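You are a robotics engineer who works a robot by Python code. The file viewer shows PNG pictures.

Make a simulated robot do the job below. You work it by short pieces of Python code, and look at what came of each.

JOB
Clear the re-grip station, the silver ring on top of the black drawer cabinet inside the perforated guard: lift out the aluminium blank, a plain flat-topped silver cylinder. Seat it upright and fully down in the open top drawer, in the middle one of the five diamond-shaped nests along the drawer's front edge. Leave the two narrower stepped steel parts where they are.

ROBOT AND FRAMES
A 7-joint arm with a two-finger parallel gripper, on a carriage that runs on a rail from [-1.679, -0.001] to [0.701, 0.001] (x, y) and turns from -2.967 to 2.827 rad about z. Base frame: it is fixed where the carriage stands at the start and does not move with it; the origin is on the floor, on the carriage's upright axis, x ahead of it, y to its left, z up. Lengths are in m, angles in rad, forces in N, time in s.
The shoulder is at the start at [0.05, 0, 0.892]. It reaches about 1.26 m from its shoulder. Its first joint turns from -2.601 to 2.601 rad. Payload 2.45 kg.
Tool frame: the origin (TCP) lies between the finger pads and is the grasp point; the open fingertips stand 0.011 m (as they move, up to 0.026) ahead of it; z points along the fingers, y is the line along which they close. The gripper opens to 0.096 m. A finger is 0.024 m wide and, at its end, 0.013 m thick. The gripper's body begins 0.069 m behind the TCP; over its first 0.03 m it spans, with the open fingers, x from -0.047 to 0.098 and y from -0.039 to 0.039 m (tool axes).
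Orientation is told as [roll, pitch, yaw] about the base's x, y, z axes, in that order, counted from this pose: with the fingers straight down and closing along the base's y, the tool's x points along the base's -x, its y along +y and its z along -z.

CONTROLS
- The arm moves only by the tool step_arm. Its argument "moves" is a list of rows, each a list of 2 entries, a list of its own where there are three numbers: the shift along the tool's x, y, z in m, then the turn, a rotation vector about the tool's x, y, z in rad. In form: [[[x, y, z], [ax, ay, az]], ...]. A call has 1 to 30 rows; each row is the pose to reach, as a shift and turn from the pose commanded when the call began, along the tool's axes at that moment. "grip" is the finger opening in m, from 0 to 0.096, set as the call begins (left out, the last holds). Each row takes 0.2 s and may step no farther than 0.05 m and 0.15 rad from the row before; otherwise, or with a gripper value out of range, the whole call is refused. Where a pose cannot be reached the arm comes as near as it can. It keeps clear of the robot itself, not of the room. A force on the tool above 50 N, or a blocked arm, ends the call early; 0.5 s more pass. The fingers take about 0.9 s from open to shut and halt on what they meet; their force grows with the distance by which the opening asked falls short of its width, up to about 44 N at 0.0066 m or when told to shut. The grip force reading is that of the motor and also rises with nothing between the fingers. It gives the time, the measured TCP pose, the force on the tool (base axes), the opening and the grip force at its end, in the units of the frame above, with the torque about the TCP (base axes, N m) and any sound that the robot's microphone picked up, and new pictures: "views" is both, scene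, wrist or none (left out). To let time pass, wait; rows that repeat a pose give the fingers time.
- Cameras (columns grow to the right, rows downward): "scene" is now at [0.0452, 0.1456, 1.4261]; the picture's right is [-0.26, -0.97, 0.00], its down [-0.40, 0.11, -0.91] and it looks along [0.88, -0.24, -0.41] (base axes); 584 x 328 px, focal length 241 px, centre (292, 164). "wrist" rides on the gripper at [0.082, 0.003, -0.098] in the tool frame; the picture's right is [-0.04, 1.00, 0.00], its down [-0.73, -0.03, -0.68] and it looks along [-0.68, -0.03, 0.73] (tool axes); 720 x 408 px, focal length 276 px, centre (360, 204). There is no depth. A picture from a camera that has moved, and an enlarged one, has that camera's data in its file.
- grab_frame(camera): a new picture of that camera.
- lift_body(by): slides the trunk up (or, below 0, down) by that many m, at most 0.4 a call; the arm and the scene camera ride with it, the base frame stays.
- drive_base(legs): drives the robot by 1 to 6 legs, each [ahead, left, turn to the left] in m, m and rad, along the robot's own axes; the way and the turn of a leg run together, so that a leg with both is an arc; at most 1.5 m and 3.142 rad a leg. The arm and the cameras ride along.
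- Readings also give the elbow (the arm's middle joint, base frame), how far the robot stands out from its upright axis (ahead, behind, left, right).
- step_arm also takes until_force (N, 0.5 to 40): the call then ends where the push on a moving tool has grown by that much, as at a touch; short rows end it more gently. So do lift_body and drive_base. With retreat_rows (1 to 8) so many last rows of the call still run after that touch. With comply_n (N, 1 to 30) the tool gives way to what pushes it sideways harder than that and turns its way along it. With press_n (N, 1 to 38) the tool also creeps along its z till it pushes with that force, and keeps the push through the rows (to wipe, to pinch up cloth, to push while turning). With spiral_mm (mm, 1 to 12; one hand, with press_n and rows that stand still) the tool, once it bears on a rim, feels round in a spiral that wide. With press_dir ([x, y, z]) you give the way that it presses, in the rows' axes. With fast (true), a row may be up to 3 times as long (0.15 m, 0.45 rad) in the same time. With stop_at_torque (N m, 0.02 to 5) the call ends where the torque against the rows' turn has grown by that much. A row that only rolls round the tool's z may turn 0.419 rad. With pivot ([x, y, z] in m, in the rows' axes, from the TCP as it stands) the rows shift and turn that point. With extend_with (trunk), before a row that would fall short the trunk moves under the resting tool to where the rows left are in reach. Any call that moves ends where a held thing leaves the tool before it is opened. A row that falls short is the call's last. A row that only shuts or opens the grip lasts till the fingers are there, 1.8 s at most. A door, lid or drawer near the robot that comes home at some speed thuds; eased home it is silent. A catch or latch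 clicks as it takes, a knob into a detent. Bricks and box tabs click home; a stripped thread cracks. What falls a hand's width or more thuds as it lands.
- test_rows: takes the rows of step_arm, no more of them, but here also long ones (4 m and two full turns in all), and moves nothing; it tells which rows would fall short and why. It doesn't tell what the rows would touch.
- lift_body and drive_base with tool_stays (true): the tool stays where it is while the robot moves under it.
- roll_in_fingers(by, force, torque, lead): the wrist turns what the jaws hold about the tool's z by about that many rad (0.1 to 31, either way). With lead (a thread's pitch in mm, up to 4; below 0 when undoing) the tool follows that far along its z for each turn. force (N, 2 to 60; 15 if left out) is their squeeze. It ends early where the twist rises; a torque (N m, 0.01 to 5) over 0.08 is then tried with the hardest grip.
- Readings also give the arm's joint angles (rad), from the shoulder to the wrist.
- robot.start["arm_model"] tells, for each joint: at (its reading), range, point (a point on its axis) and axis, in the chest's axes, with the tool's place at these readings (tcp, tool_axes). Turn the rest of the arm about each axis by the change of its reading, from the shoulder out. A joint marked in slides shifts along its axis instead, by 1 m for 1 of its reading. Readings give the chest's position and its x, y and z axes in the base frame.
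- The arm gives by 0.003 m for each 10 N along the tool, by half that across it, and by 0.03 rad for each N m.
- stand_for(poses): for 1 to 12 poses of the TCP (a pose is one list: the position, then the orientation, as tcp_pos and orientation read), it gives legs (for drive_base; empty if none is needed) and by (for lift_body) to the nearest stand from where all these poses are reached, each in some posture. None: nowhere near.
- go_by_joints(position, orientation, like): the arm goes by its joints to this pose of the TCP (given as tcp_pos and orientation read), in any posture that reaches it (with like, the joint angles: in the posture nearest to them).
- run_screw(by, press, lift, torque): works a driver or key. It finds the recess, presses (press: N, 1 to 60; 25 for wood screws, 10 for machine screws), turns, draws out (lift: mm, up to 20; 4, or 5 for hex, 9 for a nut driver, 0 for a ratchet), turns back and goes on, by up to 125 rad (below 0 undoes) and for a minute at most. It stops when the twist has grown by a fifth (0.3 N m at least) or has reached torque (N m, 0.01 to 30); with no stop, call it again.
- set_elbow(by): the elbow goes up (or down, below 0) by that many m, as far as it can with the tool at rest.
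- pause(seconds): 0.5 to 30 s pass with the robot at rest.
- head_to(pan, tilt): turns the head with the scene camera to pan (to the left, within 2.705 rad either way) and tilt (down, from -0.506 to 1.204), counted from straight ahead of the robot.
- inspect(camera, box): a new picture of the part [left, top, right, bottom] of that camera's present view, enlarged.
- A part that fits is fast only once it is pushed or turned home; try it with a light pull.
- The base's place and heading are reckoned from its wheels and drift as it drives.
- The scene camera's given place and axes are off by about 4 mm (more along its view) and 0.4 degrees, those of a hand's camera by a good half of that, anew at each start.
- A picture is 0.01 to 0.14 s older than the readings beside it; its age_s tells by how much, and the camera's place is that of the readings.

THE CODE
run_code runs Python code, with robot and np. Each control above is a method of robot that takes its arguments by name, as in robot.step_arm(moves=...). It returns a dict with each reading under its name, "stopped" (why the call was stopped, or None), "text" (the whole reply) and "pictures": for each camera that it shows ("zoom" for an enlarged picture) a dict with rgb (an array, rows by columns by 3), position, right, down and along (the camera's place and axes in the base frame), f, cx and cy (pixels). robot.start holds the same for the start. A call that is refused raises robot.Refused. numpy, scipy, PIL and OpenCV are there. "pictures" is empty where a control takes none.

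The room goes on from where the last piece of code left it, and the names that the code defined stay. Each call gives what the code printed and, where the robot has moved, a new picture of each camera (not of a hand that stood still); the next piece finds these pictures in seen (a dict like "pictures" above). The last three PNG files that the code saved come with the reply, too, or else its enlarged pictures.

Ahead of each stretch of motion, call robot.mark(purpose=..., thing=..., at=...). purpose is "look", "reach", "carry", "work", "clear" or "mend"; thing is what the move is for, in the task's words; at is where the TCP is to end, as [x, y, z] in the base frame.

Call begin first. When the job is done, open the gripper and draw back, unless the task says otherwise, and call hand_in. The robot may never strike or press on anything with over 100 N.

Request:
begin()

```text
The code runs in /workdir/runs/start0.
time: 0.0
tcp_pos: [0.4929, -0.5051, 0.9988]
orientation: [-0.007, -0.007, 0.0]
ft_force: [0.1, 0.8, 0.1]
wrist_torque: [-0.02, 0.0, 0.0]
width: 0.0958
grasp_force: 0.0
joint angles: [0.852, 2.019, 0.14, 0.145, 0.0, -2.011, -0.852]
elbow: [0.4332, -0.4345, 1.1739]
trunk travel left (down, up): [-0.397, 0.313]
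robot x, y, heading: [0.0053, 0.0011, -0.005]
stands out: [0.911, 1.889, 0.296, 0.575]
chest position: [0.0003, -0.0, 0.8923]
chest axes: [[1.0, 0.0, 0.0], [0.0, 1.0, 0.0], [0.0, 0.0, 1.0]]
head pan, tilt: [-0.264, 0.422]
at 0 s; pictures: scene, wrist
```

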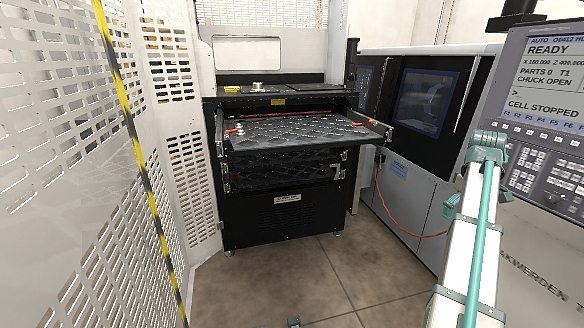

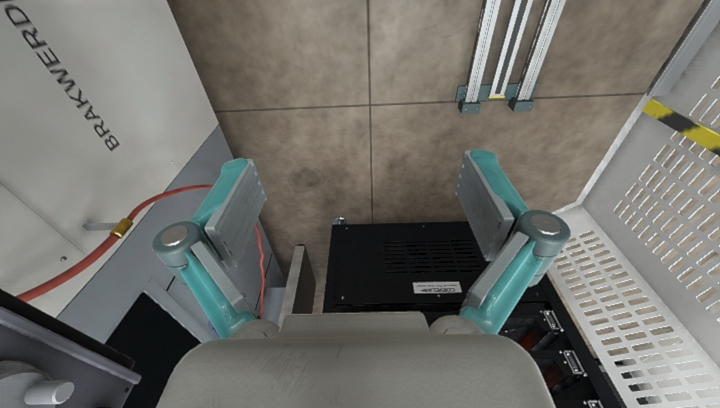

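```python
print(robot.start.keys())
print(robot.start['arm_model'])
for k,v in robot.start['pictures'].items():
    print(k,{a:b for a,b in v.items() if a!='rgb'})
z1=robot.inspect(camera='scene',box=[200,60,400,172])
z2=robot.inspect(camera='scene',box=[215,70,295,115])
z3=robot.inspect(camera='scene',box=[215,105,305,155])
print({a:b for a,b in z1['pictures']['zoom'].items() if a!='rgb'}, z1['pictures']['zoom']['rgb'].shape)
```

```text
dict_keys(['stopped', 'text', 'time', 'tcp_pos', 'orientation', 'ft_force', 'wrist_torque', 'width', 'grasp_force', 'joint angles', 'elbow', 'trunk travel left (down, up)', 'robot x, y, heading', 'stands out', 'chest position', 'chest axes', 'head pan, tilt', 'pictures', 'arm_model'])
{'at': [0.85102, 2.01987, 0.13928, 0.14469, 0.0, -2.00992, -0.85085], 'range': [[-2.56563, 2.56563], [0.66323, 2.40855], [0.0, 0.29671], [0.0, 0.29671], [-2.86234, 2.86234], [-2.00713, 2.00713], [-3.00197, 3.00197]], 'point': [[0.05, 0.0, -0.13], [0.05, 0.0, 0.0], [0.3346, -0.3246, 0.208], [0.4324, -0.4361, 0.2795], [0.4324, -0.4361, 0.2795], [0.4918, -0.5039, 0.3229], [0.4922, -0.5043, 0.2579]], 'axis': [[0.0, 0.0, -1.0], [-0.7519, -0.6592, 0.0], [0.5939, -0.6774, 0.4341], [0.5939, -0.6774, 0.4341], [0.5939, -0.6774, 0.4341], [-0.7519, -0.6592, 0.0], [0.0065, -0.0075, -1.0]], 'slides': [False, False, True, True, False, False, False], 'tcp': [0.4932, -0.5055, 0.1063], 'tool_axes': [[-1.0, 0.0001, -0.0065], [0.0001, 1.0, -0.0075], [0.0065, -0.0075, -1.0]]}
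scene {'position': array([0.0452, 0.1456, 1.4261]), 'right': array([-0.2608, -0.9654,  0.    ]), 'down': array([-0.3963,  0.1071, -0.9118]), 'along': array([ 0.8803, -0.2378, -0.4105]), 'f': 241.1, 'cx': 292.0, 'cy': 164.0, 'age_s': 0.052}
wrist {'position': array([ 0.4102, -0.5014,  1.0955]), 'right': array([ 0.038 ,  0.9993, -0.0081]), 'down': array([ 0.7297, -0.0222,  0.6834]), 'along': array([ 0.6828, -0.0319, -0.7299]), 'f': 276.3, 'cx': 360.0, 'cy': 204.0, 'age_s': 0.042}
{'position': array([0.0452, 0.1456, 1.4261]), 'right': array([-0.2608, -0.9654,  0.    ]), 'down': array([-0.3963,  0.1071, -0.9118]), 'along': array([ 0.8803, -0.2378, -0.4105]), 'f': 703.9, 'cx': 268.6, 'cy': 304.2, 'age_s': 0.052} (328, 584, 3)
at 0 s; pictures: 002_zoom.png, 003_zoom.png, 004_zoom.png
```

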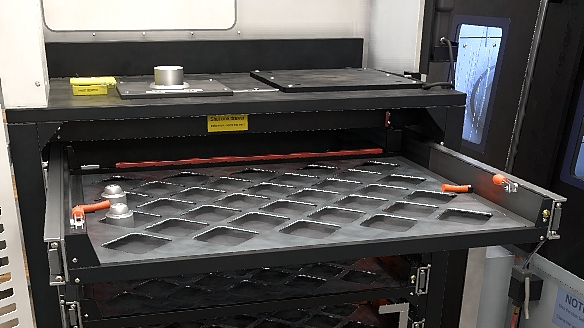

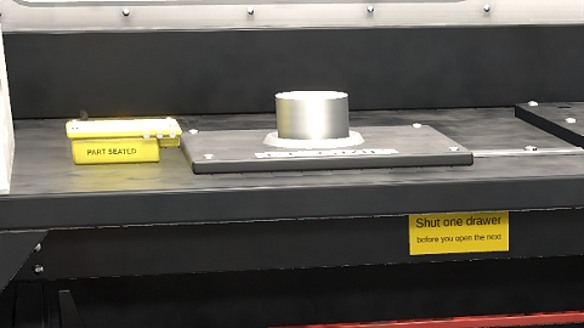

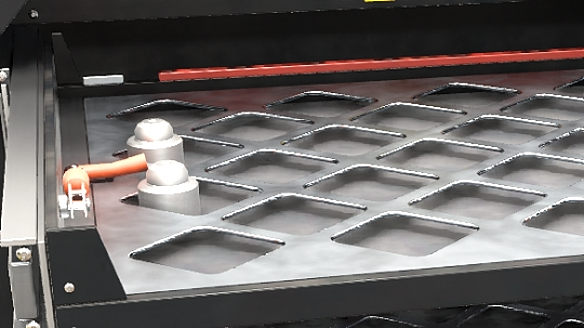

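```python
from PIL import Image
import cv2, pickle
def cam(p): return {k:(np.array(v) if k!='rgb' else v) for k,v in p.items()}
def ray(p,u,v):
    d=np.array(p['along'])+np.array(p['right'])*(u-p['cx'])/p['f']+np.array(p['down'])*(v-p['cy'])/p['f']
    return d/np.linalg.norm(d)
def onz(p,u,v,z):
    d=ray(p,u,v); o=np.array(p['position']); return o+d*(z-o[2])/d[2]
def proj(p,X):
    q=np.array(X)-np.array(p['position']); z=q@p['along']
    return np.array([p['cx']+p['f']*(q@p['right'])/z, p['cy']+p['f']*(q@p['down'])/z]).T
def tri(obs):
    A=np.zeros((3,3));b=np.zeros(3)
    for p,u,v in obs:
        d=ray(p,u,v);M=np.eye(3)-np.outer(d,d);A+=M;b+=M@np.array(p['position'])
    X=np.linalg.solve(A,b)
    return X,[np.round(proj(p,X)-[u,v],1) for p,u,v in obs]
def save(p,name,s=1):
    im=Image.fromarray(np.asarray(p['rgb'] if isinstance(p,dict) else p).astype(np.uint8))
    if s!=1: im=im.resize((int(im.width*s),int(im.height*s)),Image.LANCZOS)
    im.save(name)
def zoom(c,box): return robot.inspect(camera=c,box=box)['pictures']['zoom']
np.set_printoptions(precision=4,suppress=True)
S0=robot.start['pictures']['scene'];W0=robot.start['pictures']['wrist']
A1=z1['pictures']['zoom'];A2=z2['pictures']['zoom'];A3=z3['pictures']['zoom']
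print(onz(S0,229,255,0),onz(S0,339,236,0))
A4=zoom('scene',[300,105,400,161])
A5=zoom('scene',[150,0,420,152])
A6=zoom('scene',[180,130,420,265])
save(A5,'a5.png',2);save(A6,'a6.png',2);save(A4,'a4.png',2)
```

```text
[1.5549 0.2493 0.    ] [ 1.5305 -0.6773  0.    ]
at 0 s; pictures: a5.png, a6.png, a4.png
```

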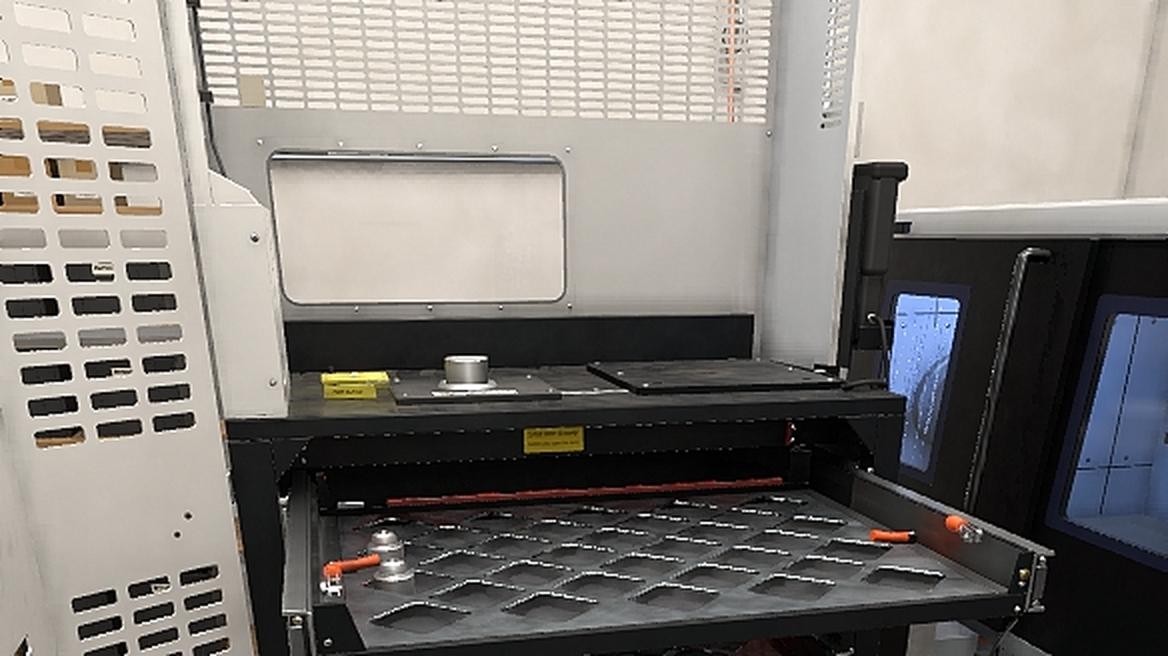

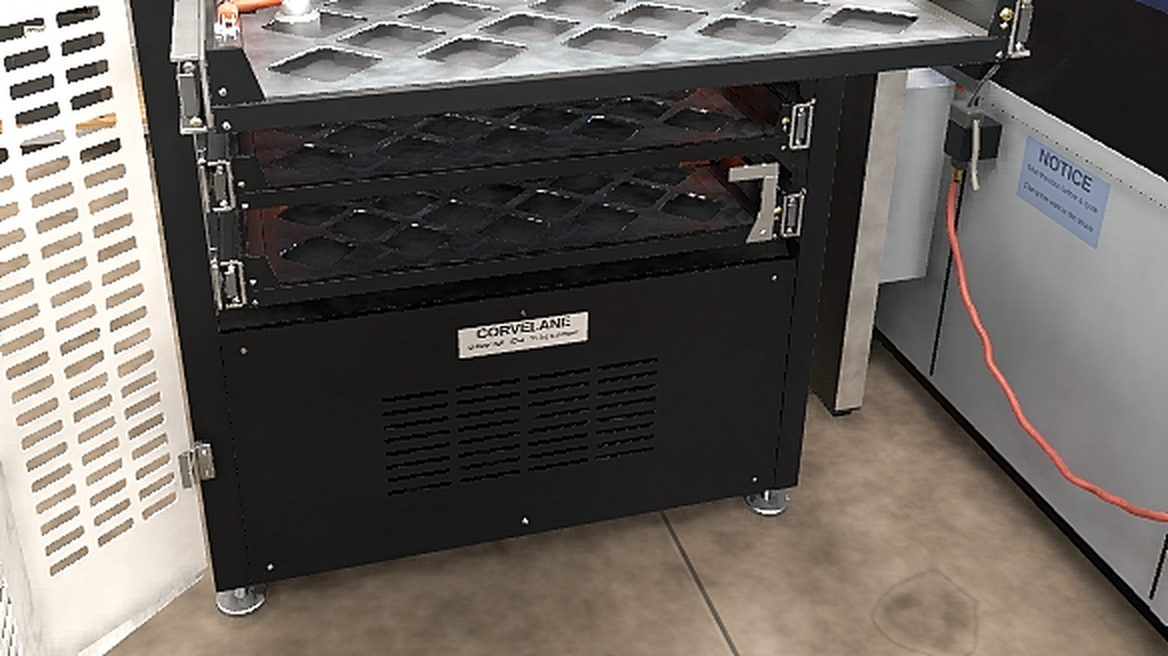

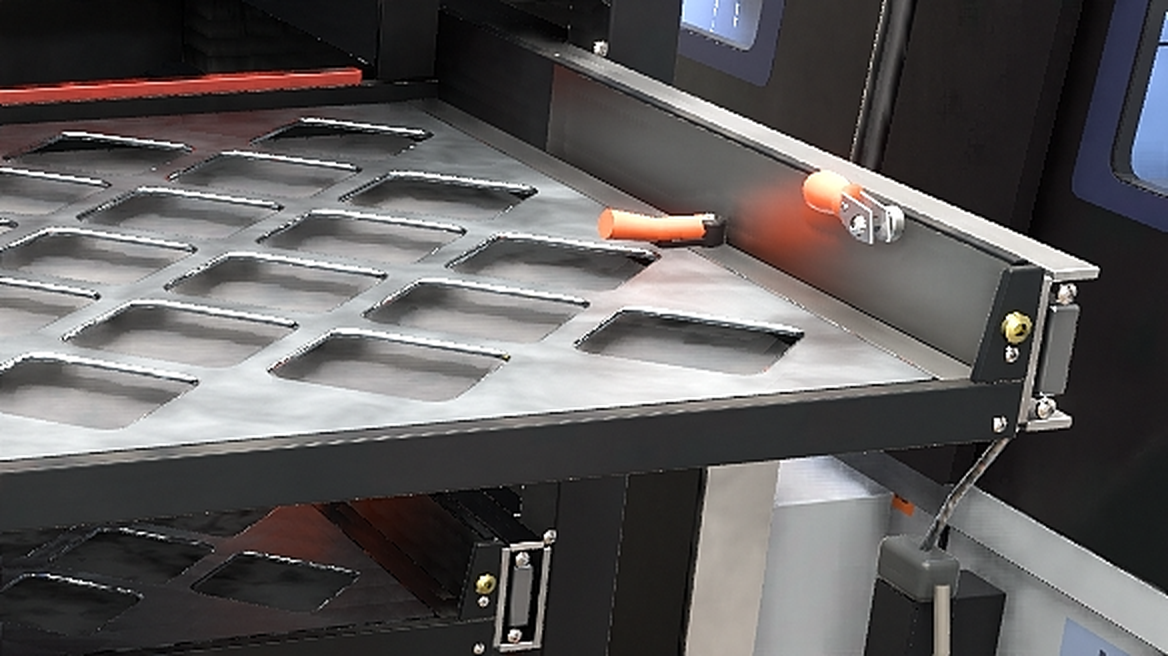

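```python
def onx(p,u,v,x):
    d=ray(p,u,v); o=np.array(p['position']); return o+d*(x-o[0])/d[0]
def ony(p,u,v,x):
    d=ray(p,u,v); o=np.array(p['position']); return o+d*(x-o[1])/d[1]
print('label',tri([(A6,523/2,335/2),(W0,437,288)]))
for n,(u,v) in dict(topL=(230,421),topR=(905,398)).items():
    print(n,onx(A5,u/2,v/2,1.51))
for x in (1.6,1.65,1.7,1.75): print('blank',onx(A2,312,140,x),onx(A2,312,95,x))
for z in (0.85,0.9,0.95,1.0):
    print(z,[onz(A1,u,v,z) for u,v in [(135,243),(225,237),(310,230),(388,222),(465,215),(100,265),(535,226),(82,176),(398,157)]])
print('panel', ray(S0,480,130),ray(S0,500,200),ray(S0,505,30))
print(robot.start['text'])
B=zoom('wrist',[0,270,240,408]);save(B,'b.png',1.5)
B2=zoom('wrist',[460,270,700,408]);save(B2,'b2.png',1.5)
B3=zoom('scene',[330,100,584,328]);save(B3,'b3.png',2)
```

```text
label (array([ 1.506 , -0.2143,  0.4681]), [array([-0. ,  0.1]), array([-0. ,  0.1])])
topL [1.51   0.2659 1.2114]
topR [ 1.51   -0.7084  1.2061]
blank [ 1.6    -0.0544  1.2354] [ 1.6    -0.0566  1.2718]
blank [ 1.65   -0.0609  1.2293] [ 1.65   -0.0631  1.2669]
blank [ 1.7    -0.0673  1.2232] [ 1.7    -0.0696  1.2619]
blank [ 1.75   -0.0737  1.217 ] [ 1.75   -0.0761  1.2569]
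0.85 [array([1.7223, 0.0345, 0.85  ]), array([ 1.7093, -0.1897,  0.85  ]), array([ 1.7068, -0.4149,  0.85  ]), array([ 1.7172, -0.639 ,  0.85  ]), array([ 1.7205, -0.8715,  0.85  ]), array([1.5904, 0.1255, 0.85  ]), array([ 1.5835, -1.0004,  0.85  ]), array([2.453 , 0.1423, 0.85  ]), array([ 2.4438, -1.0014,  0.85  ])]
0.9 [array([1.5768, 0.0441, 0.9   ]), array([ 1.5648, -0.1606,  0.9   ]), array([ 1.5626, -0.3663,  0.9   ]), array([ 1.5721, -0.5709,  0.9   ]), array([ 1.5751, -0.7832,  0.9   ]), array([1.4563, 0.1273, 0.9   ]), array([ 1.45  , -0.9009,  0.9   ]), array([2.244 , 0.1426, 0.9   ]), array([ 2.2356, -0.9019,  0.9   ])]
0.95 [array([1.4312, 0.0538, 0.95  ]), array([ 1.4204, -0.1315,  0.95  ]), array([ 1.4183, -0.3176,  0.95  ]), array([ 1.427 , -0.5028,  0.95  ]), array([ 1.4297, -0.6949,  0.95  ]), array([1.3222, 0.129 , 0.95  ]), array([ 1.3165, -0.8015,  0.95  ]), array([2.0351, 0.1429, 0.95  ]), array([ 2.0274, -0.8023,  0.95  ])]
1.0 [array([1.2857, 0.0634, 1.    ]), array([ 1.276 , -0.1024,  1.    ]), array([ 1.2741, -0.269 ,  1.    ]), array([ 1.2818, -0.4347,  1.    ]), array([ 1.2843, -0.6067,  1.    ]), array([1.1881, 0.1308, 1.    ]), array([ 1.183, -0.702,  1.   ]), array([1.8261, 0.1432, 1.    ]), array([ 1.8193, -0.7028,  1.    ])]
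panel [ 0.5744 -0.7882 -0.221 ] [ 0.4485 -0.7935 -0.4113] [ 0.602  -0.7957  0.0666]
time: 0.0
tcp_pos: [0.4929, -0.5051, 0.9988]
orientation: [-0.007, -0.007, 0.0]
ft_force: [0.1, 0.8, 0.1]
wrist_torque: [-0.02, 0.0, 0.0]
width: 0.0958
grasp_force: 0.0
joint angles: [0.852, 2.019, 0.14, 0.145, 0.0, -2.011, -0.852]
elbow: [0.4332, -0.4345, 1.1739]
trunk travel left (down, up): [-0.397, 0.313]
robot x, y, heading: [0.0053, 0.0011, -0.005]
stands out: [0.911, 1.889, 0.296, 0.575]
chest position: [0.0003, -0.0, 0.8923]
chest axes: [[1.0, 0.0, 0.0], [0.0, 1.0, 0.0], [0.0, 0.0, 1.0]]
head pan, tilt: [-0.264, 0.422]
at 0 s; pictures: b.png, b2.png, b3.png
```

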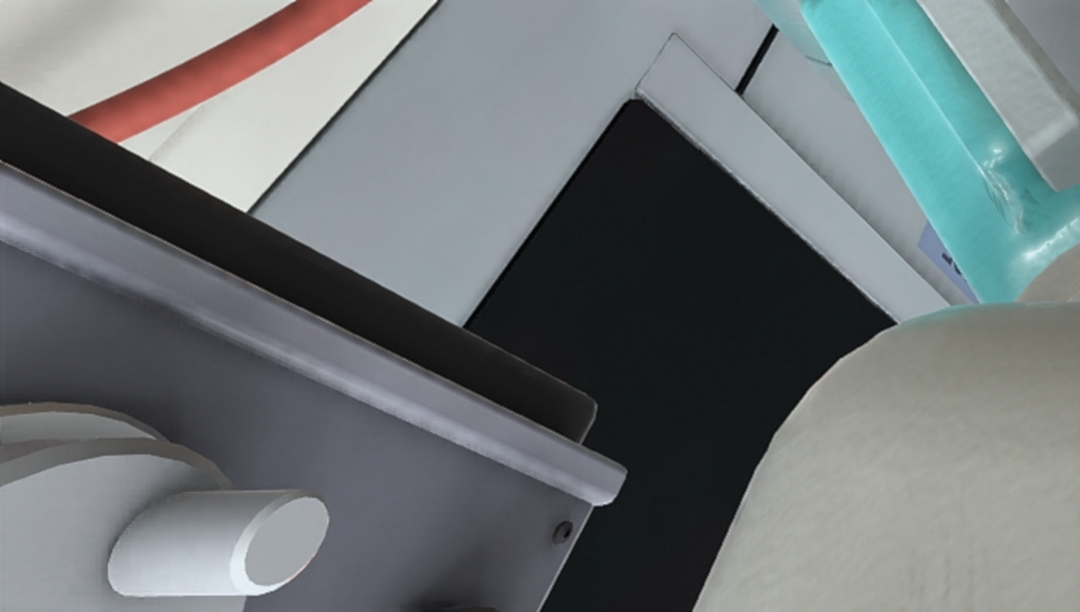

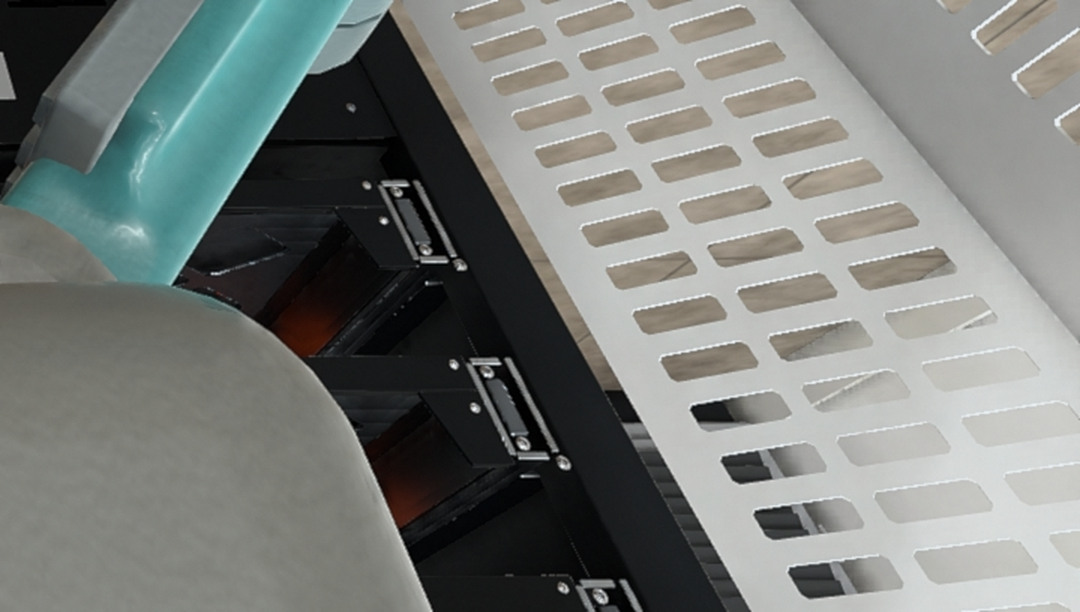

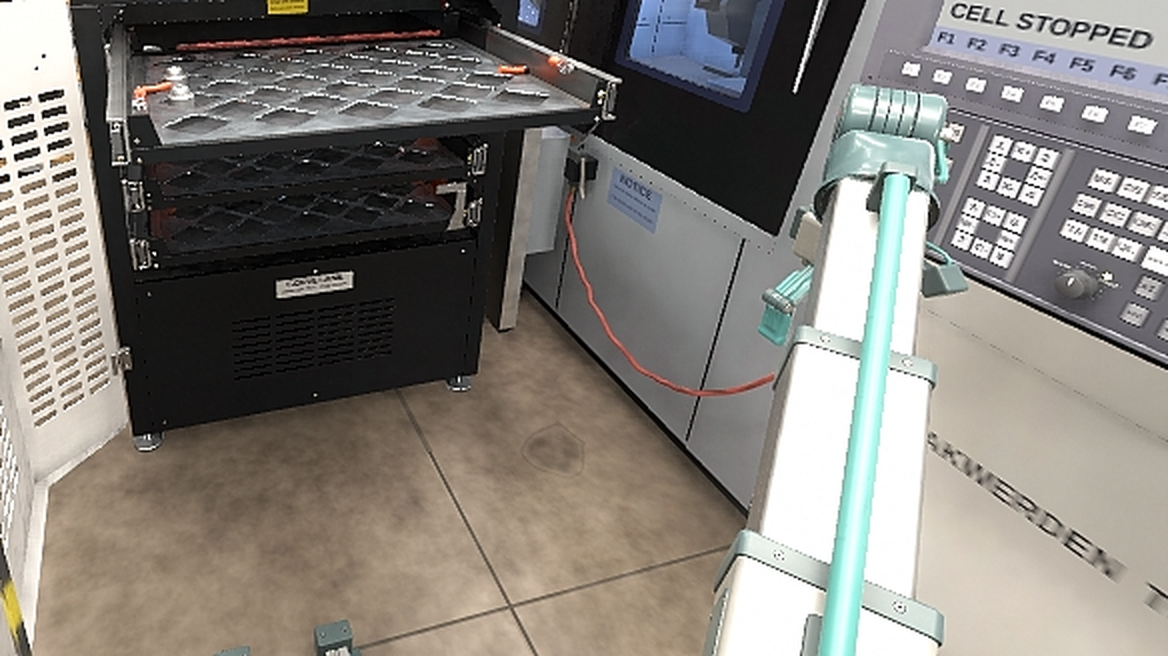

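```python
def plane(p,a,b):
    n=np.cross(ray(p,*a),ray(p,*b));n/=np.linalg.norm(n);return n,n@np.array(p['position'])
def onplane(p,u,v,pl):
    d=ray(p,u,v);o=np.array(p['position']);return o+d*(pl[1]-pl[0]@o)/(pl[0]@d)
pl=plane(B3,(965/2,272/2),(1168/2,356/2))
print(onplane(B,0,235/1.5,pl),onplane(B,600/1.5,505/1.5,pl))
r=robot.stand_for(poses=[[1.66,-0.06,1.25,0,0,0],[1.66,-0.06,1.33,0,0,0],[1.13,-0.22,1.07,0,0,0],[1.13,-0.22,1.15,0,0,0]])
print(r)
```

```text
[ 0.5067 -0.6383  1.0522] [ 0.5616 -0.6168  1.0581]
{'stopped': None, 'text': 'legs: None\nby: None', 'legs': None, 'by': None, 'pictures': {}}
at 0 s; pictures: scene, wrist
```

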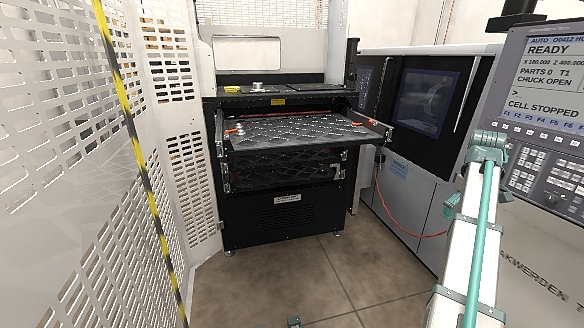

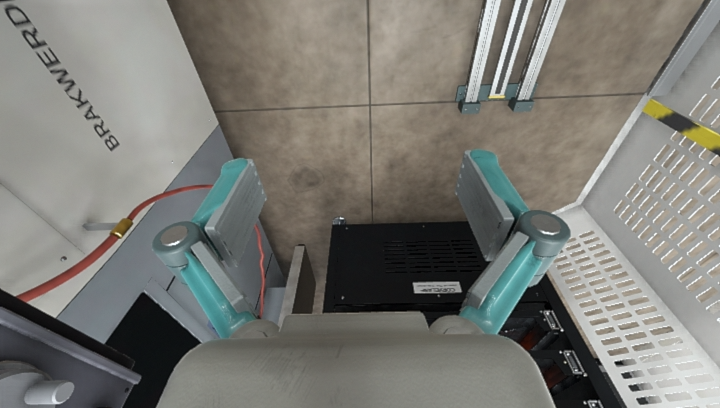

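```python
from scipy.spatial.transform import Rotation as Rot, Slerp
from scipy.optimize import least_squares
R0=np.diag([-1.,1,-1])
def Rof(o): return Rot.from_euler('xyz',o).as_matrix()@R0
AM=robot.start['arm_model']
def fk(q):
    T=np.eye(4)
    for i in range(7):
        d=q[i]-AM['at'][i];a=np.array(AM['axis'][i]);a=a/np.linalg.norm(a);p=np.array(AM['point'][i]);M=np.eye(4)
        if AM['slides'][i]: M[:3,3]=a*d
        else:
            R=Rot.from_rotvec(a*d).as_matrix();M[:3,:3]=R;M[:3,3]=p-R@p
        T=T@M
    return T[:3,:3]@np.array(AM['tcp'])+T[:3,3], T[:3,:3]@np.array(AM['tool_axes']).T
def ik(P,o,chest):
    R=Rof(o);w=np.array(P)-R[:,2]*0.2166-np.array(chest)-[0.05,0,0]
    L=np.linalg.norm(w);q1=-np.arctan2(w[1],w[0]);q2=np.pi/2+np.arcsin(w[2]/L);e=(L-0.46)/2
    def f(x):
        p,Rr=fk([x[0],x[1],x[2],x[2],x[3],x[4],x[5]]);return np.r_[p+chest-P,Rot.from_matrix(Rr@R.T).as_rotvec()]
    s=least_squares(f,[q1,q2,e,0,-q2,-q1-o[2]]);x=s.x
    q=np.array([x[0],x[1],x[2],x[2],x[3],x[4],x[5]]);rg=np.array(AM['range'])
    return q,bool(np.all((q>=rg[:,0])&(q<=rg[:,1])))
for P in [[1.66,-0.06,1.25],[1.66,-0.06,1.33],[1.13,-0.22,1.07],[1.13,-0.22,1.15]]:
    print(P,robot.stand_for(poses=[P+[0,0,0]])['text'].replace('\n',' '),ik(np.array(P),[0,0,0],np.array([0.65,0,1.19])))
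print(robot.stand_for(poses=[[1.66,-0.06,1.25,0,0,0],[1.66,-0.06,1.33,0,0,0]])['text'])
```

```text
[1.66, -0.06, 1.25] legs: [[0.698, 0.0005, 0.0]] by: 0.3 (array([ 0.0624,  1.8509,  0.2705,  0.2705,  0.0001, -1.8508, -0.0624]), True)
[1.66, -0.06, 1.33] legs: [[0.698, 0.0005, 0.0]] by: 0.3 (array([ 0.0624,  1.9259,  0.283 ,  0.283 ,  0.0001, -1.9258, -0.0624]), True)
[1.13, -0.22, 1.07] legs: [[0.2992, 0.0002, 0.0]] by: 0.2 (array([ 0.4729,  1.7683,  0.0164,  0.0164,  0.0001, -1.7682, -0.4729]), True)
[1.13, -0.22, 1.15] legs: [[0.2992, 0.0002, 0.0]] by: 0.3 (array([ 0.4729,  1.9214,  0.0272,  0.0272,  0.0001, -1.9214, -0.4729]), True)
legs: [[0.698, 0.0005, 0.0]]
by: 0.3
at 0 s; pictures: scene, wrist
```

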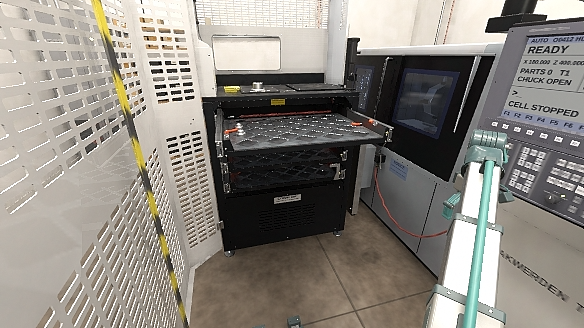

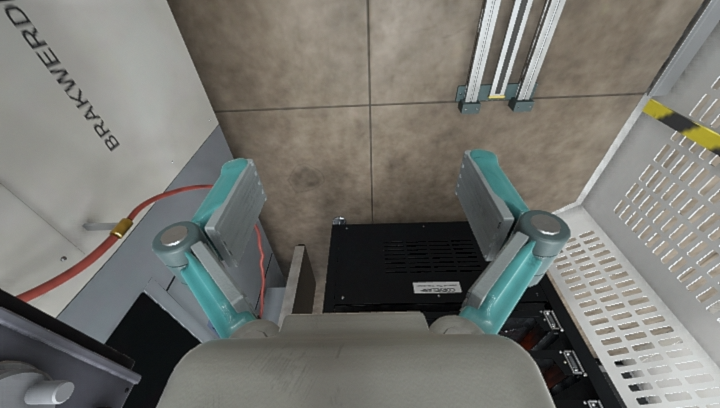

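```python
from scipy.interpolate import CubicSpline
last=robot.start
def show(r):
    global last
    last=r;print(r['text'])
    return r
def path_pts(P,blend=0.04):
    P=[np.array(p,float) for p in P];out=[P[0]]
    for i in range(1,len(P)-1):
        a=P[i-1]-P[i];b=P[i+1]-P[i];la=np.linalg.norm(a);lb=np.linalg.norm(b)
        bl=blend[i-1] if hasattr(blend,'__len__') else blend
        s=P[i]+a/la*min(bl,la*(1 if i==1 else .5));e=P[i]+b/lb*min(bl,lb*(1 if i==len(P)-2 else .5))
        for t in np.linspace(0,1,20): out.append((1-t)**2*s+2*t*(1-t)*P[i]+t*t*e)
    out.append(P[-1]);return np.array(out)
def mkrows(way,o1=None,n=None,v=0.2,blend=0.04,p0=None,o0=None):
    p0=np.array(last['tcp_pos'] if p0 is None else p0);Ra=Rof(last['orientation'] if o0 is None else o0)
    Rb=Ra if o1 is None else Rof(o1)
    pts=path_pts([p0]+list(way),blend);s=np.r_[0,np.cumsum(np.linalg.norm(np.diff(pts,axis=0),axis=1)+1e-9)]
    if n is None: n=int(min(30,max(3,np.ceil(s[-1]/(v*0.2))+2)))
    w=np.minimum(1,np.minimum(np.arange(n)+0.6,n-np.arange(n)-0.4)/2.5);u=np.cumsum(w)/w.sum()
    rv=Rot.from_matrix(Ra.T@Rb).as_rotvec();rows=[];W=[]
    for t in u:
        p=np.array([np.interp(t*s[-1],s,pts[:,k]) for k in range(3)]);W.append(p)
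        rows.append([[float(x) for x in Ra.T@(p-p0)],[float(x) for x in rv*t]])
    return rows,np.array(W)
tg=[0.71,-0.22,0.995]
rows,Wp=mkrows([[0.60,-0.385,0.992],tg],o1=[0,0,0],blend=0.15)
print(Wp);t=robot.test_rows(moves=rows);print(t['text'])
print([ik(p,[0,0,0],np.array([0,0,0.8923]))[0][5].round(3) for p in Wp])
```

```text
[[ 0.4994 -0.4978  0.9984]
 [ 0.5168 -0.4781  0.9973]
 [ 0.5433 -0.447   0.996 ]
 [ 0.5693 -0.4154  0.9949]
 [ 0.5947 -0.3832  0.9942]
 [ 0.6195 -0.3506  0.9938]
 [ 0.6436 -0.3175  0.9937]
 [ 0.6671 -0.284   0.9939]
 [ 0.69   -0.25    0.9945]
 [ 0.7045 -0.2282  0.9949]
 [ 0.71   -0.22    0.995 ]]
every row is in reach
[np.float64(-2.019), np.float64(-2.019), np.float64(-2.019), np.float64(-2.018), np.float64(-2.017), np.float64(-2.015), np.float64(-2.012), np.float64(-2.009), np.float64(-2.005), np.float64(-2.002), np.float64(-2.001)]
at 0 s; pictures: scene, wrist
```

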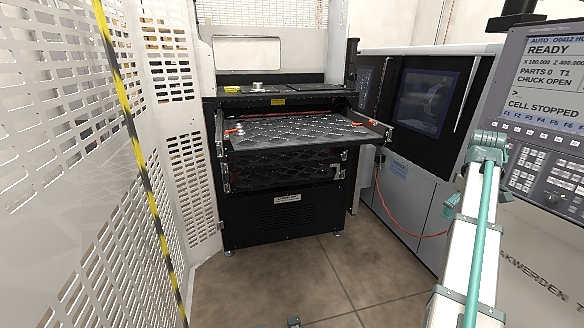

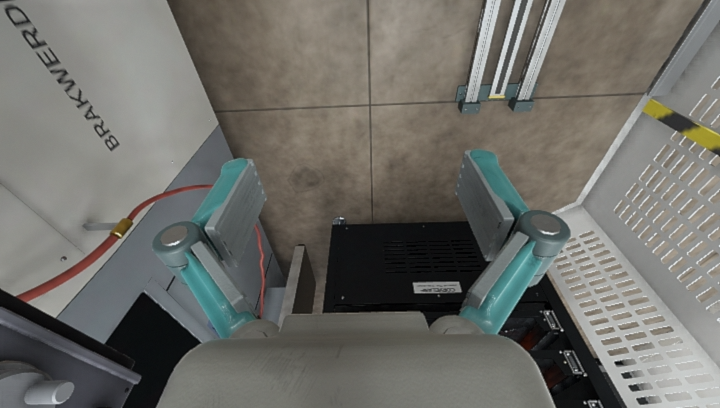

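```python
tg=[0.70,-0.20,0.98]
rows,Wp=mkrows([[0.575,-0.375,0.98],tg],o1=[0,0,0],blend=0.15)
print(robot.test_rows(moves=rows)['text'])
robot.mark(purpose='reach',thing='aluminium blank',at=[0.70,-0.20,1.28])
r=show(robot.step_arm(moves=rows,views='both'))
P1=r['pictures']
if r['stopped'] is None:
    r=show(robot.lift_body(by=0.30))
```

```text
every row is in reach
time: 2.9
tcp_pos: [0.7016, -0.201, 0.9813]
orientation: [-0.002, 0.004, -0.002]
ft_force: [-0.6, 0.5, 0.9]
wrist_torque: [0.01, 0.0, -0.02]
width: 0.0958
grasp_force: 0.0
joint angles: [0.3, 1.991, 0.141, 0.147, -0.003, -1.993, -0.3]
elbow: [0.6134, -0.1712, 1.1552]
joints allow a turn about the tool's z of: [3.316, -2.618]
trunk travel left (down, up): [-0.397, 0.313]
robot x, y, heading: [0.0053, 0.0011, -0.005]
stands out: [0.911, 1.889, 0.296, 0.271]
chest position: [0.0003, -0.0, 0.8923]
chest axes: [[1.0, 0.0, 0.0], [0.0, 1.0, 0.0], [0.0, 0.0, 1.0]]
head pan, tilt: [-0.264, 0.422]
time: 6.9
tcp_pos: [0.7009, -0.2023, 1.2786]
orientation: [0.0, 0.002, -0.002]
ft_force: [0.9, 0.3, -0.1]
wrist_torque: [0.03, 0.01, -0.02]
width: 0.0958
grasp_force: 0.0
joint angles: [0.3, 1.991, 0.141, 0.147, -0.002, -1.993, -0.3]
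elbow: [0.6144, -0.1759, 1.4569]
trunk travel left (down, up): [-0.697, 0.013]
robot x, y, heading: [0.0053, 0.0011, -0.005]
stands out: [0.911, 1.889, 0.296, 0.271]
chest position: [-0.0001, -0.0009, 1.1911]
chest axes: [[1.0, 0.0, 0.0], [0.0, 1.0, 0.0], [0.0, 0.0, 1.0]]
head pan, tilt: [-0.264, 0.422]
at 7 s; pictures: scene, wrist
```

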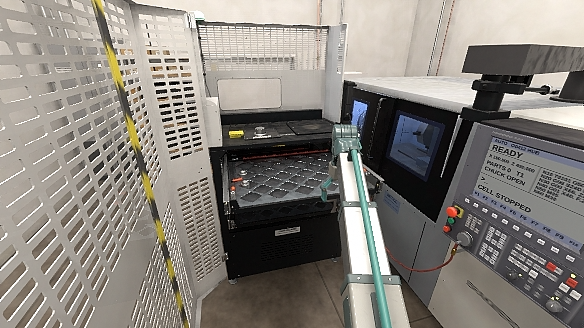

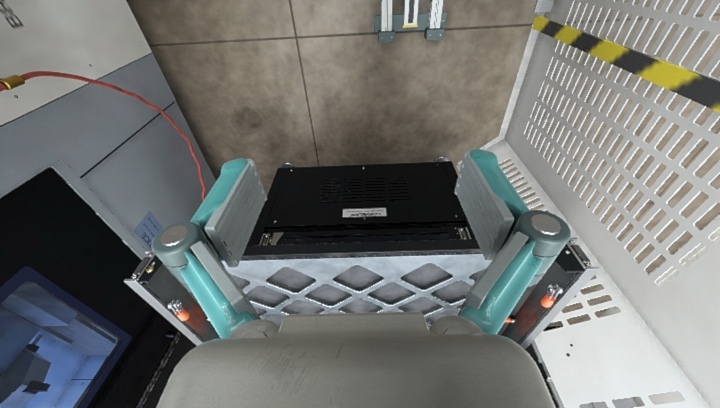

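```python
S1=seen['scene'];W1=seen['wrist']
C1=zoom('scene',[222,112,302,157]);C2=zoom('scene',[225,165,335,227]);C3=zoom('wrist',[250,230,470,330])
save(C1,'c1.png',2);save(C2,'c2.png',2);save(C3,'c3.png',2)
print(C1['rgb'].shape,C2['rgb'].shape,C3['rgb'].shape)
```

```text
(328, 584, 3) (328, 584, 3) (408, 720, 3)
at 7 s; pictures: c1.png, c2.png, c3.png
```

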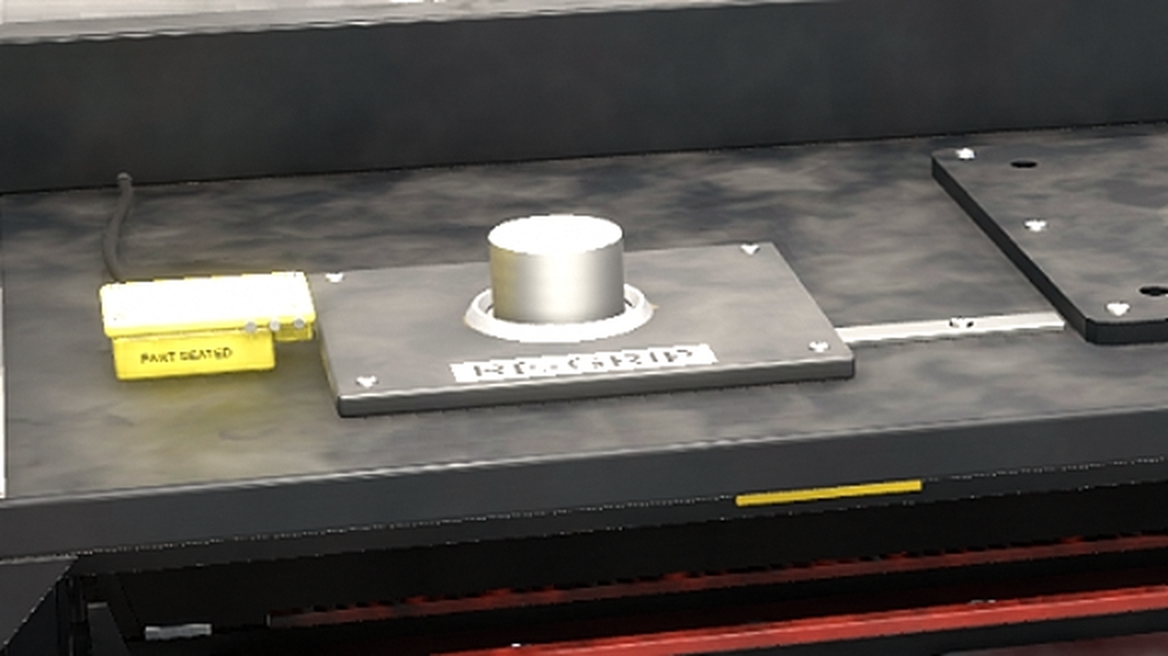

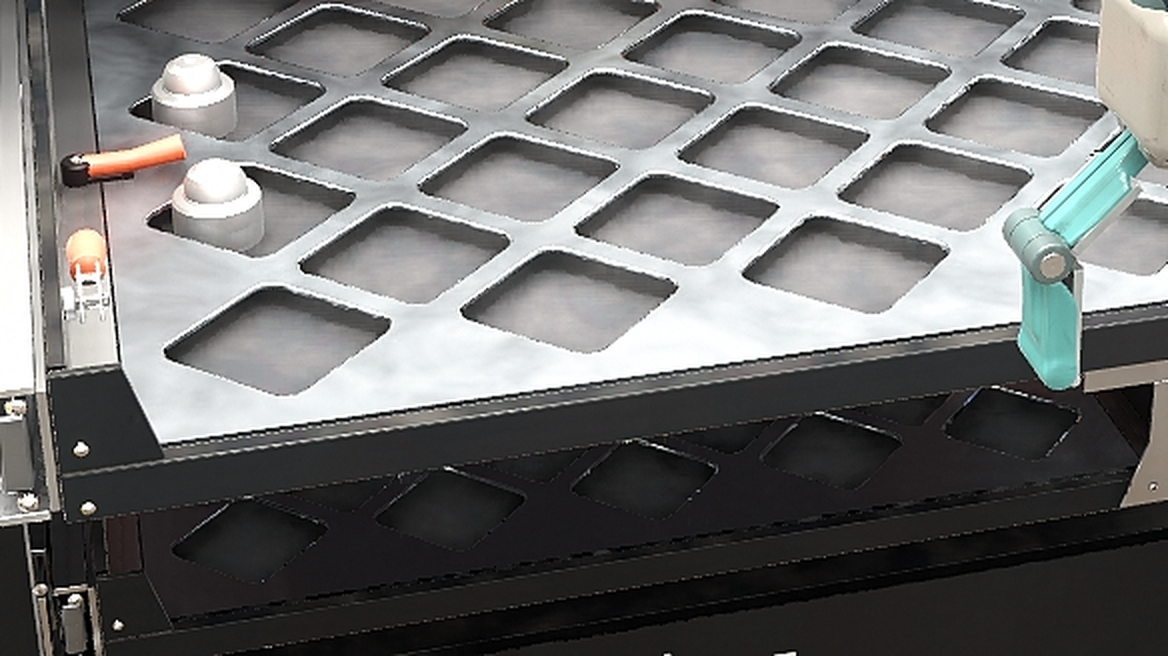

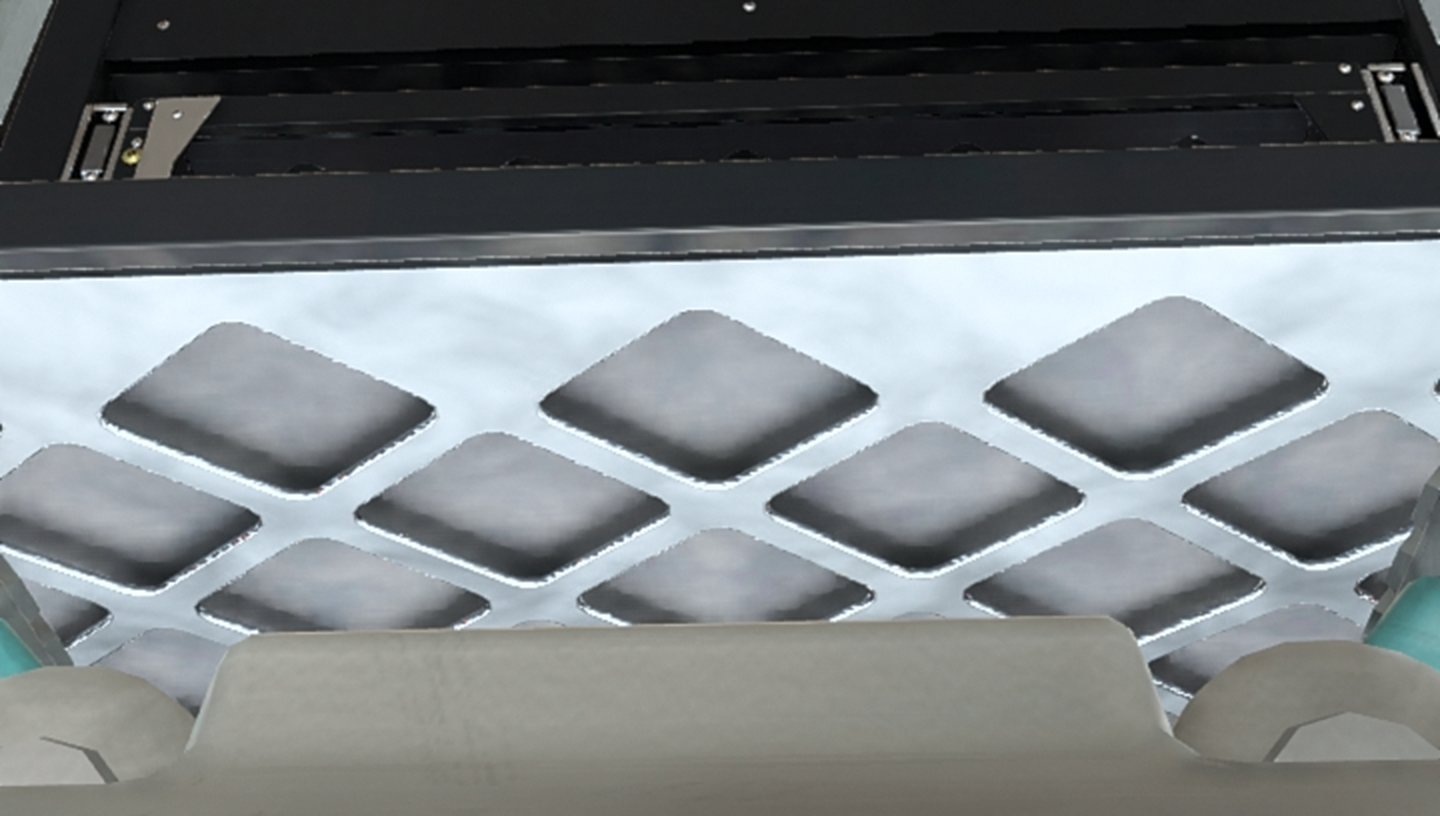

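```python
print('blank top',tri([(A2,311.5,95.5),(C1,556/2,234/2)]))
print('screws')
for a,b in [((208,157),(366,381)),((454,151),(819,346)),((193,131),(335,277)),((417,126),(750,249))]:
    print(tri([(A2,*a),(C1,b[0]/2,b[1]/2)]))
print('nest')
print(tri([(C2,742/2,272/2),(C3,879/2,400/2)]))
print(tri([(C2,949/2,251/2),(C3,539/2,408/2),(A4,200/2,381/2)]),tri([(C2,949/2,251/2),(A4,200/2,381/2)]))
print(tri([(C2,878/2,313/2),(C3,701/2,309/2),(A4,118/2,429/2)]))
print(tri([(C2,815/2,214/2),(C3,714/2,487/2),(A4,36/2,354/2)]))
for u in (100,700,1300): print(onz(C3,u/2,(248-u*41/1440)/2,1.05))
Xb=tri([(A2,311.5,95.5),(C1,556/2,234/2)])[0]
print('dia',(624-489)/2/C1['f']*((Xb-C1['position'])@C1['along']))
print(onx(C1,558/2,323/2,Xb[0]-0.031),onx(C1,558/2,254/2,Xb[0]-0.031))
```

```text
blank top (array([ 1.6834, -0.0666,  1.2631]), [array([-0.4,  0. ]), array([0.3, 0. ])])
screws
(array([1.5999, 0.0343, 1.2245]), [array([-0.6,  0. ]), array([ 0.5, -0. ])])
(array([ 1.6072, -0.1781,  1.2214]), [array([-0.8, -0. ]), array([0.7, 0. ])])
(array([1.7632, 0.034 , 1.2269]), [array([-0.3,  0. ]), array([ 0.2, -0. ])])
(array([ 1.7662, -0.176 ,  1.2247]), [array([-0.5, -0. ]), array([0.4, 0. ])])
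nest
(array([ 1.1382, -0.1665,  1.0518]), [array([0.3, 1.8]), array([0.2, 2.8])])
(array([ 1.1369, -0.279 ,  1.0495]), [array([0.2, 0.4]), array([-1.9, -1.4]), array([-1.8, -1.4])]) (array([ 1.1425, -0.282 ,  1.0463]), [array([0.9, 0.1]), array([-1.1, -0.1])])
(array([ 1.085 , -0.2232,  1.0499]), [array([1. , 1.5]), array([-1.7,  0.1]), array([-2.5, -1.6])])
(array([ 1.1935, -0.2233,  1.0484]), [array([0.5, 1.1]), array([-0.7,  0.7]), array([-1.1, -0.7])])
[ 1.0455 -0.3978  1.05  ]
[ 1.0446 -0.2205  1.05  ]
[ 1.0438 -0.0468  1.05  ]
dia 0.06461969555279629
[ 1.6524 -0.0608  1.2286] [ 1.6524 -0.0626  1.2622]
at 7 s; pictures: none, as the robot has not moved
```

```python
g=[onz(W1,535,22,0),onz(W1,500,138,0)];print(g)
assert min(p[1] for p in g)>0.33
robot.mark(purpose='reach',thing='aluminium blank',at=[1.366,-0.202,1.279])
r=show(robot.drive_base(legs=[[0.39,0,0]]))
```

```text
[array([0.8719, 0.5312, 0.    ]), array([1.4175, 0.5482, 0.    ])]
time: 9.4
tcp_pos: [1.0822, -0.2015, 1.2805]
orientation: [0.0, 0.002, -0.001]
ft_force: [-1.5, 0.1, 0.6]
wrist_torque: [-0.02, -0.02, 0.02]
width: 0.0958
grasp_force: 0.0
joint angles: [0.3, 1.993, 0.141, 0.147, -0.002, -1.995, -0.3]
elbow: [0.9966, -0.1769, 1.456]
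trunk travel left (down, up): [-0.696, 0.014]
robot x, y, heading: [0.3793, 0.0002, -0.0]
stands out: [0.748, 2.271, 0.296, 0.271]
chest position: [0.3807, 0.0007, 1.1915]
chest axes: [[1.0, 0.0015, 0.0005], [-0.0015, 1.0, 0.0], [-0.0005, 0.0, 1.0]]
head pan, tilt: [-0.264, 0.422]
at 9 s; pictures: scene, wrist
```

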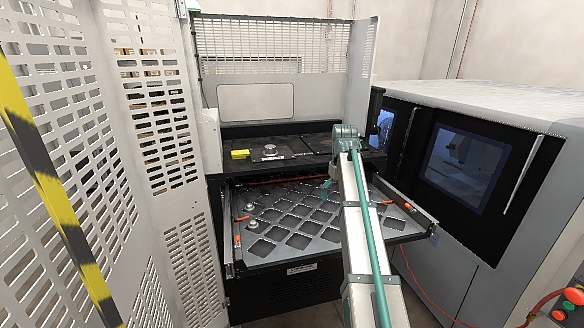

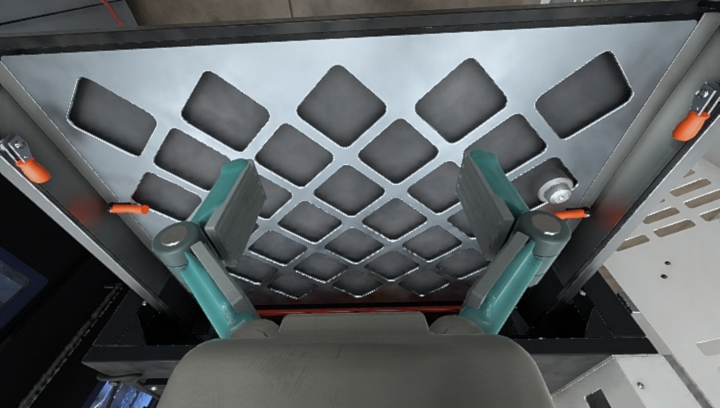

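```python
S2=seen['scene'];W2=seen['wrist'];st2=last
D1=zoom('wrist',[255,56,431,156]);D2=zoom('scene',[228,128,316,178]);D3=zoom('scene',[235,195,365,268])
save(D1,'c1.png',2);save(D2,'c2.png',2);save(D3,'c3.png',2)
```

```text
at 9 s; pictures: c1.png, c2.png, c3.png
```

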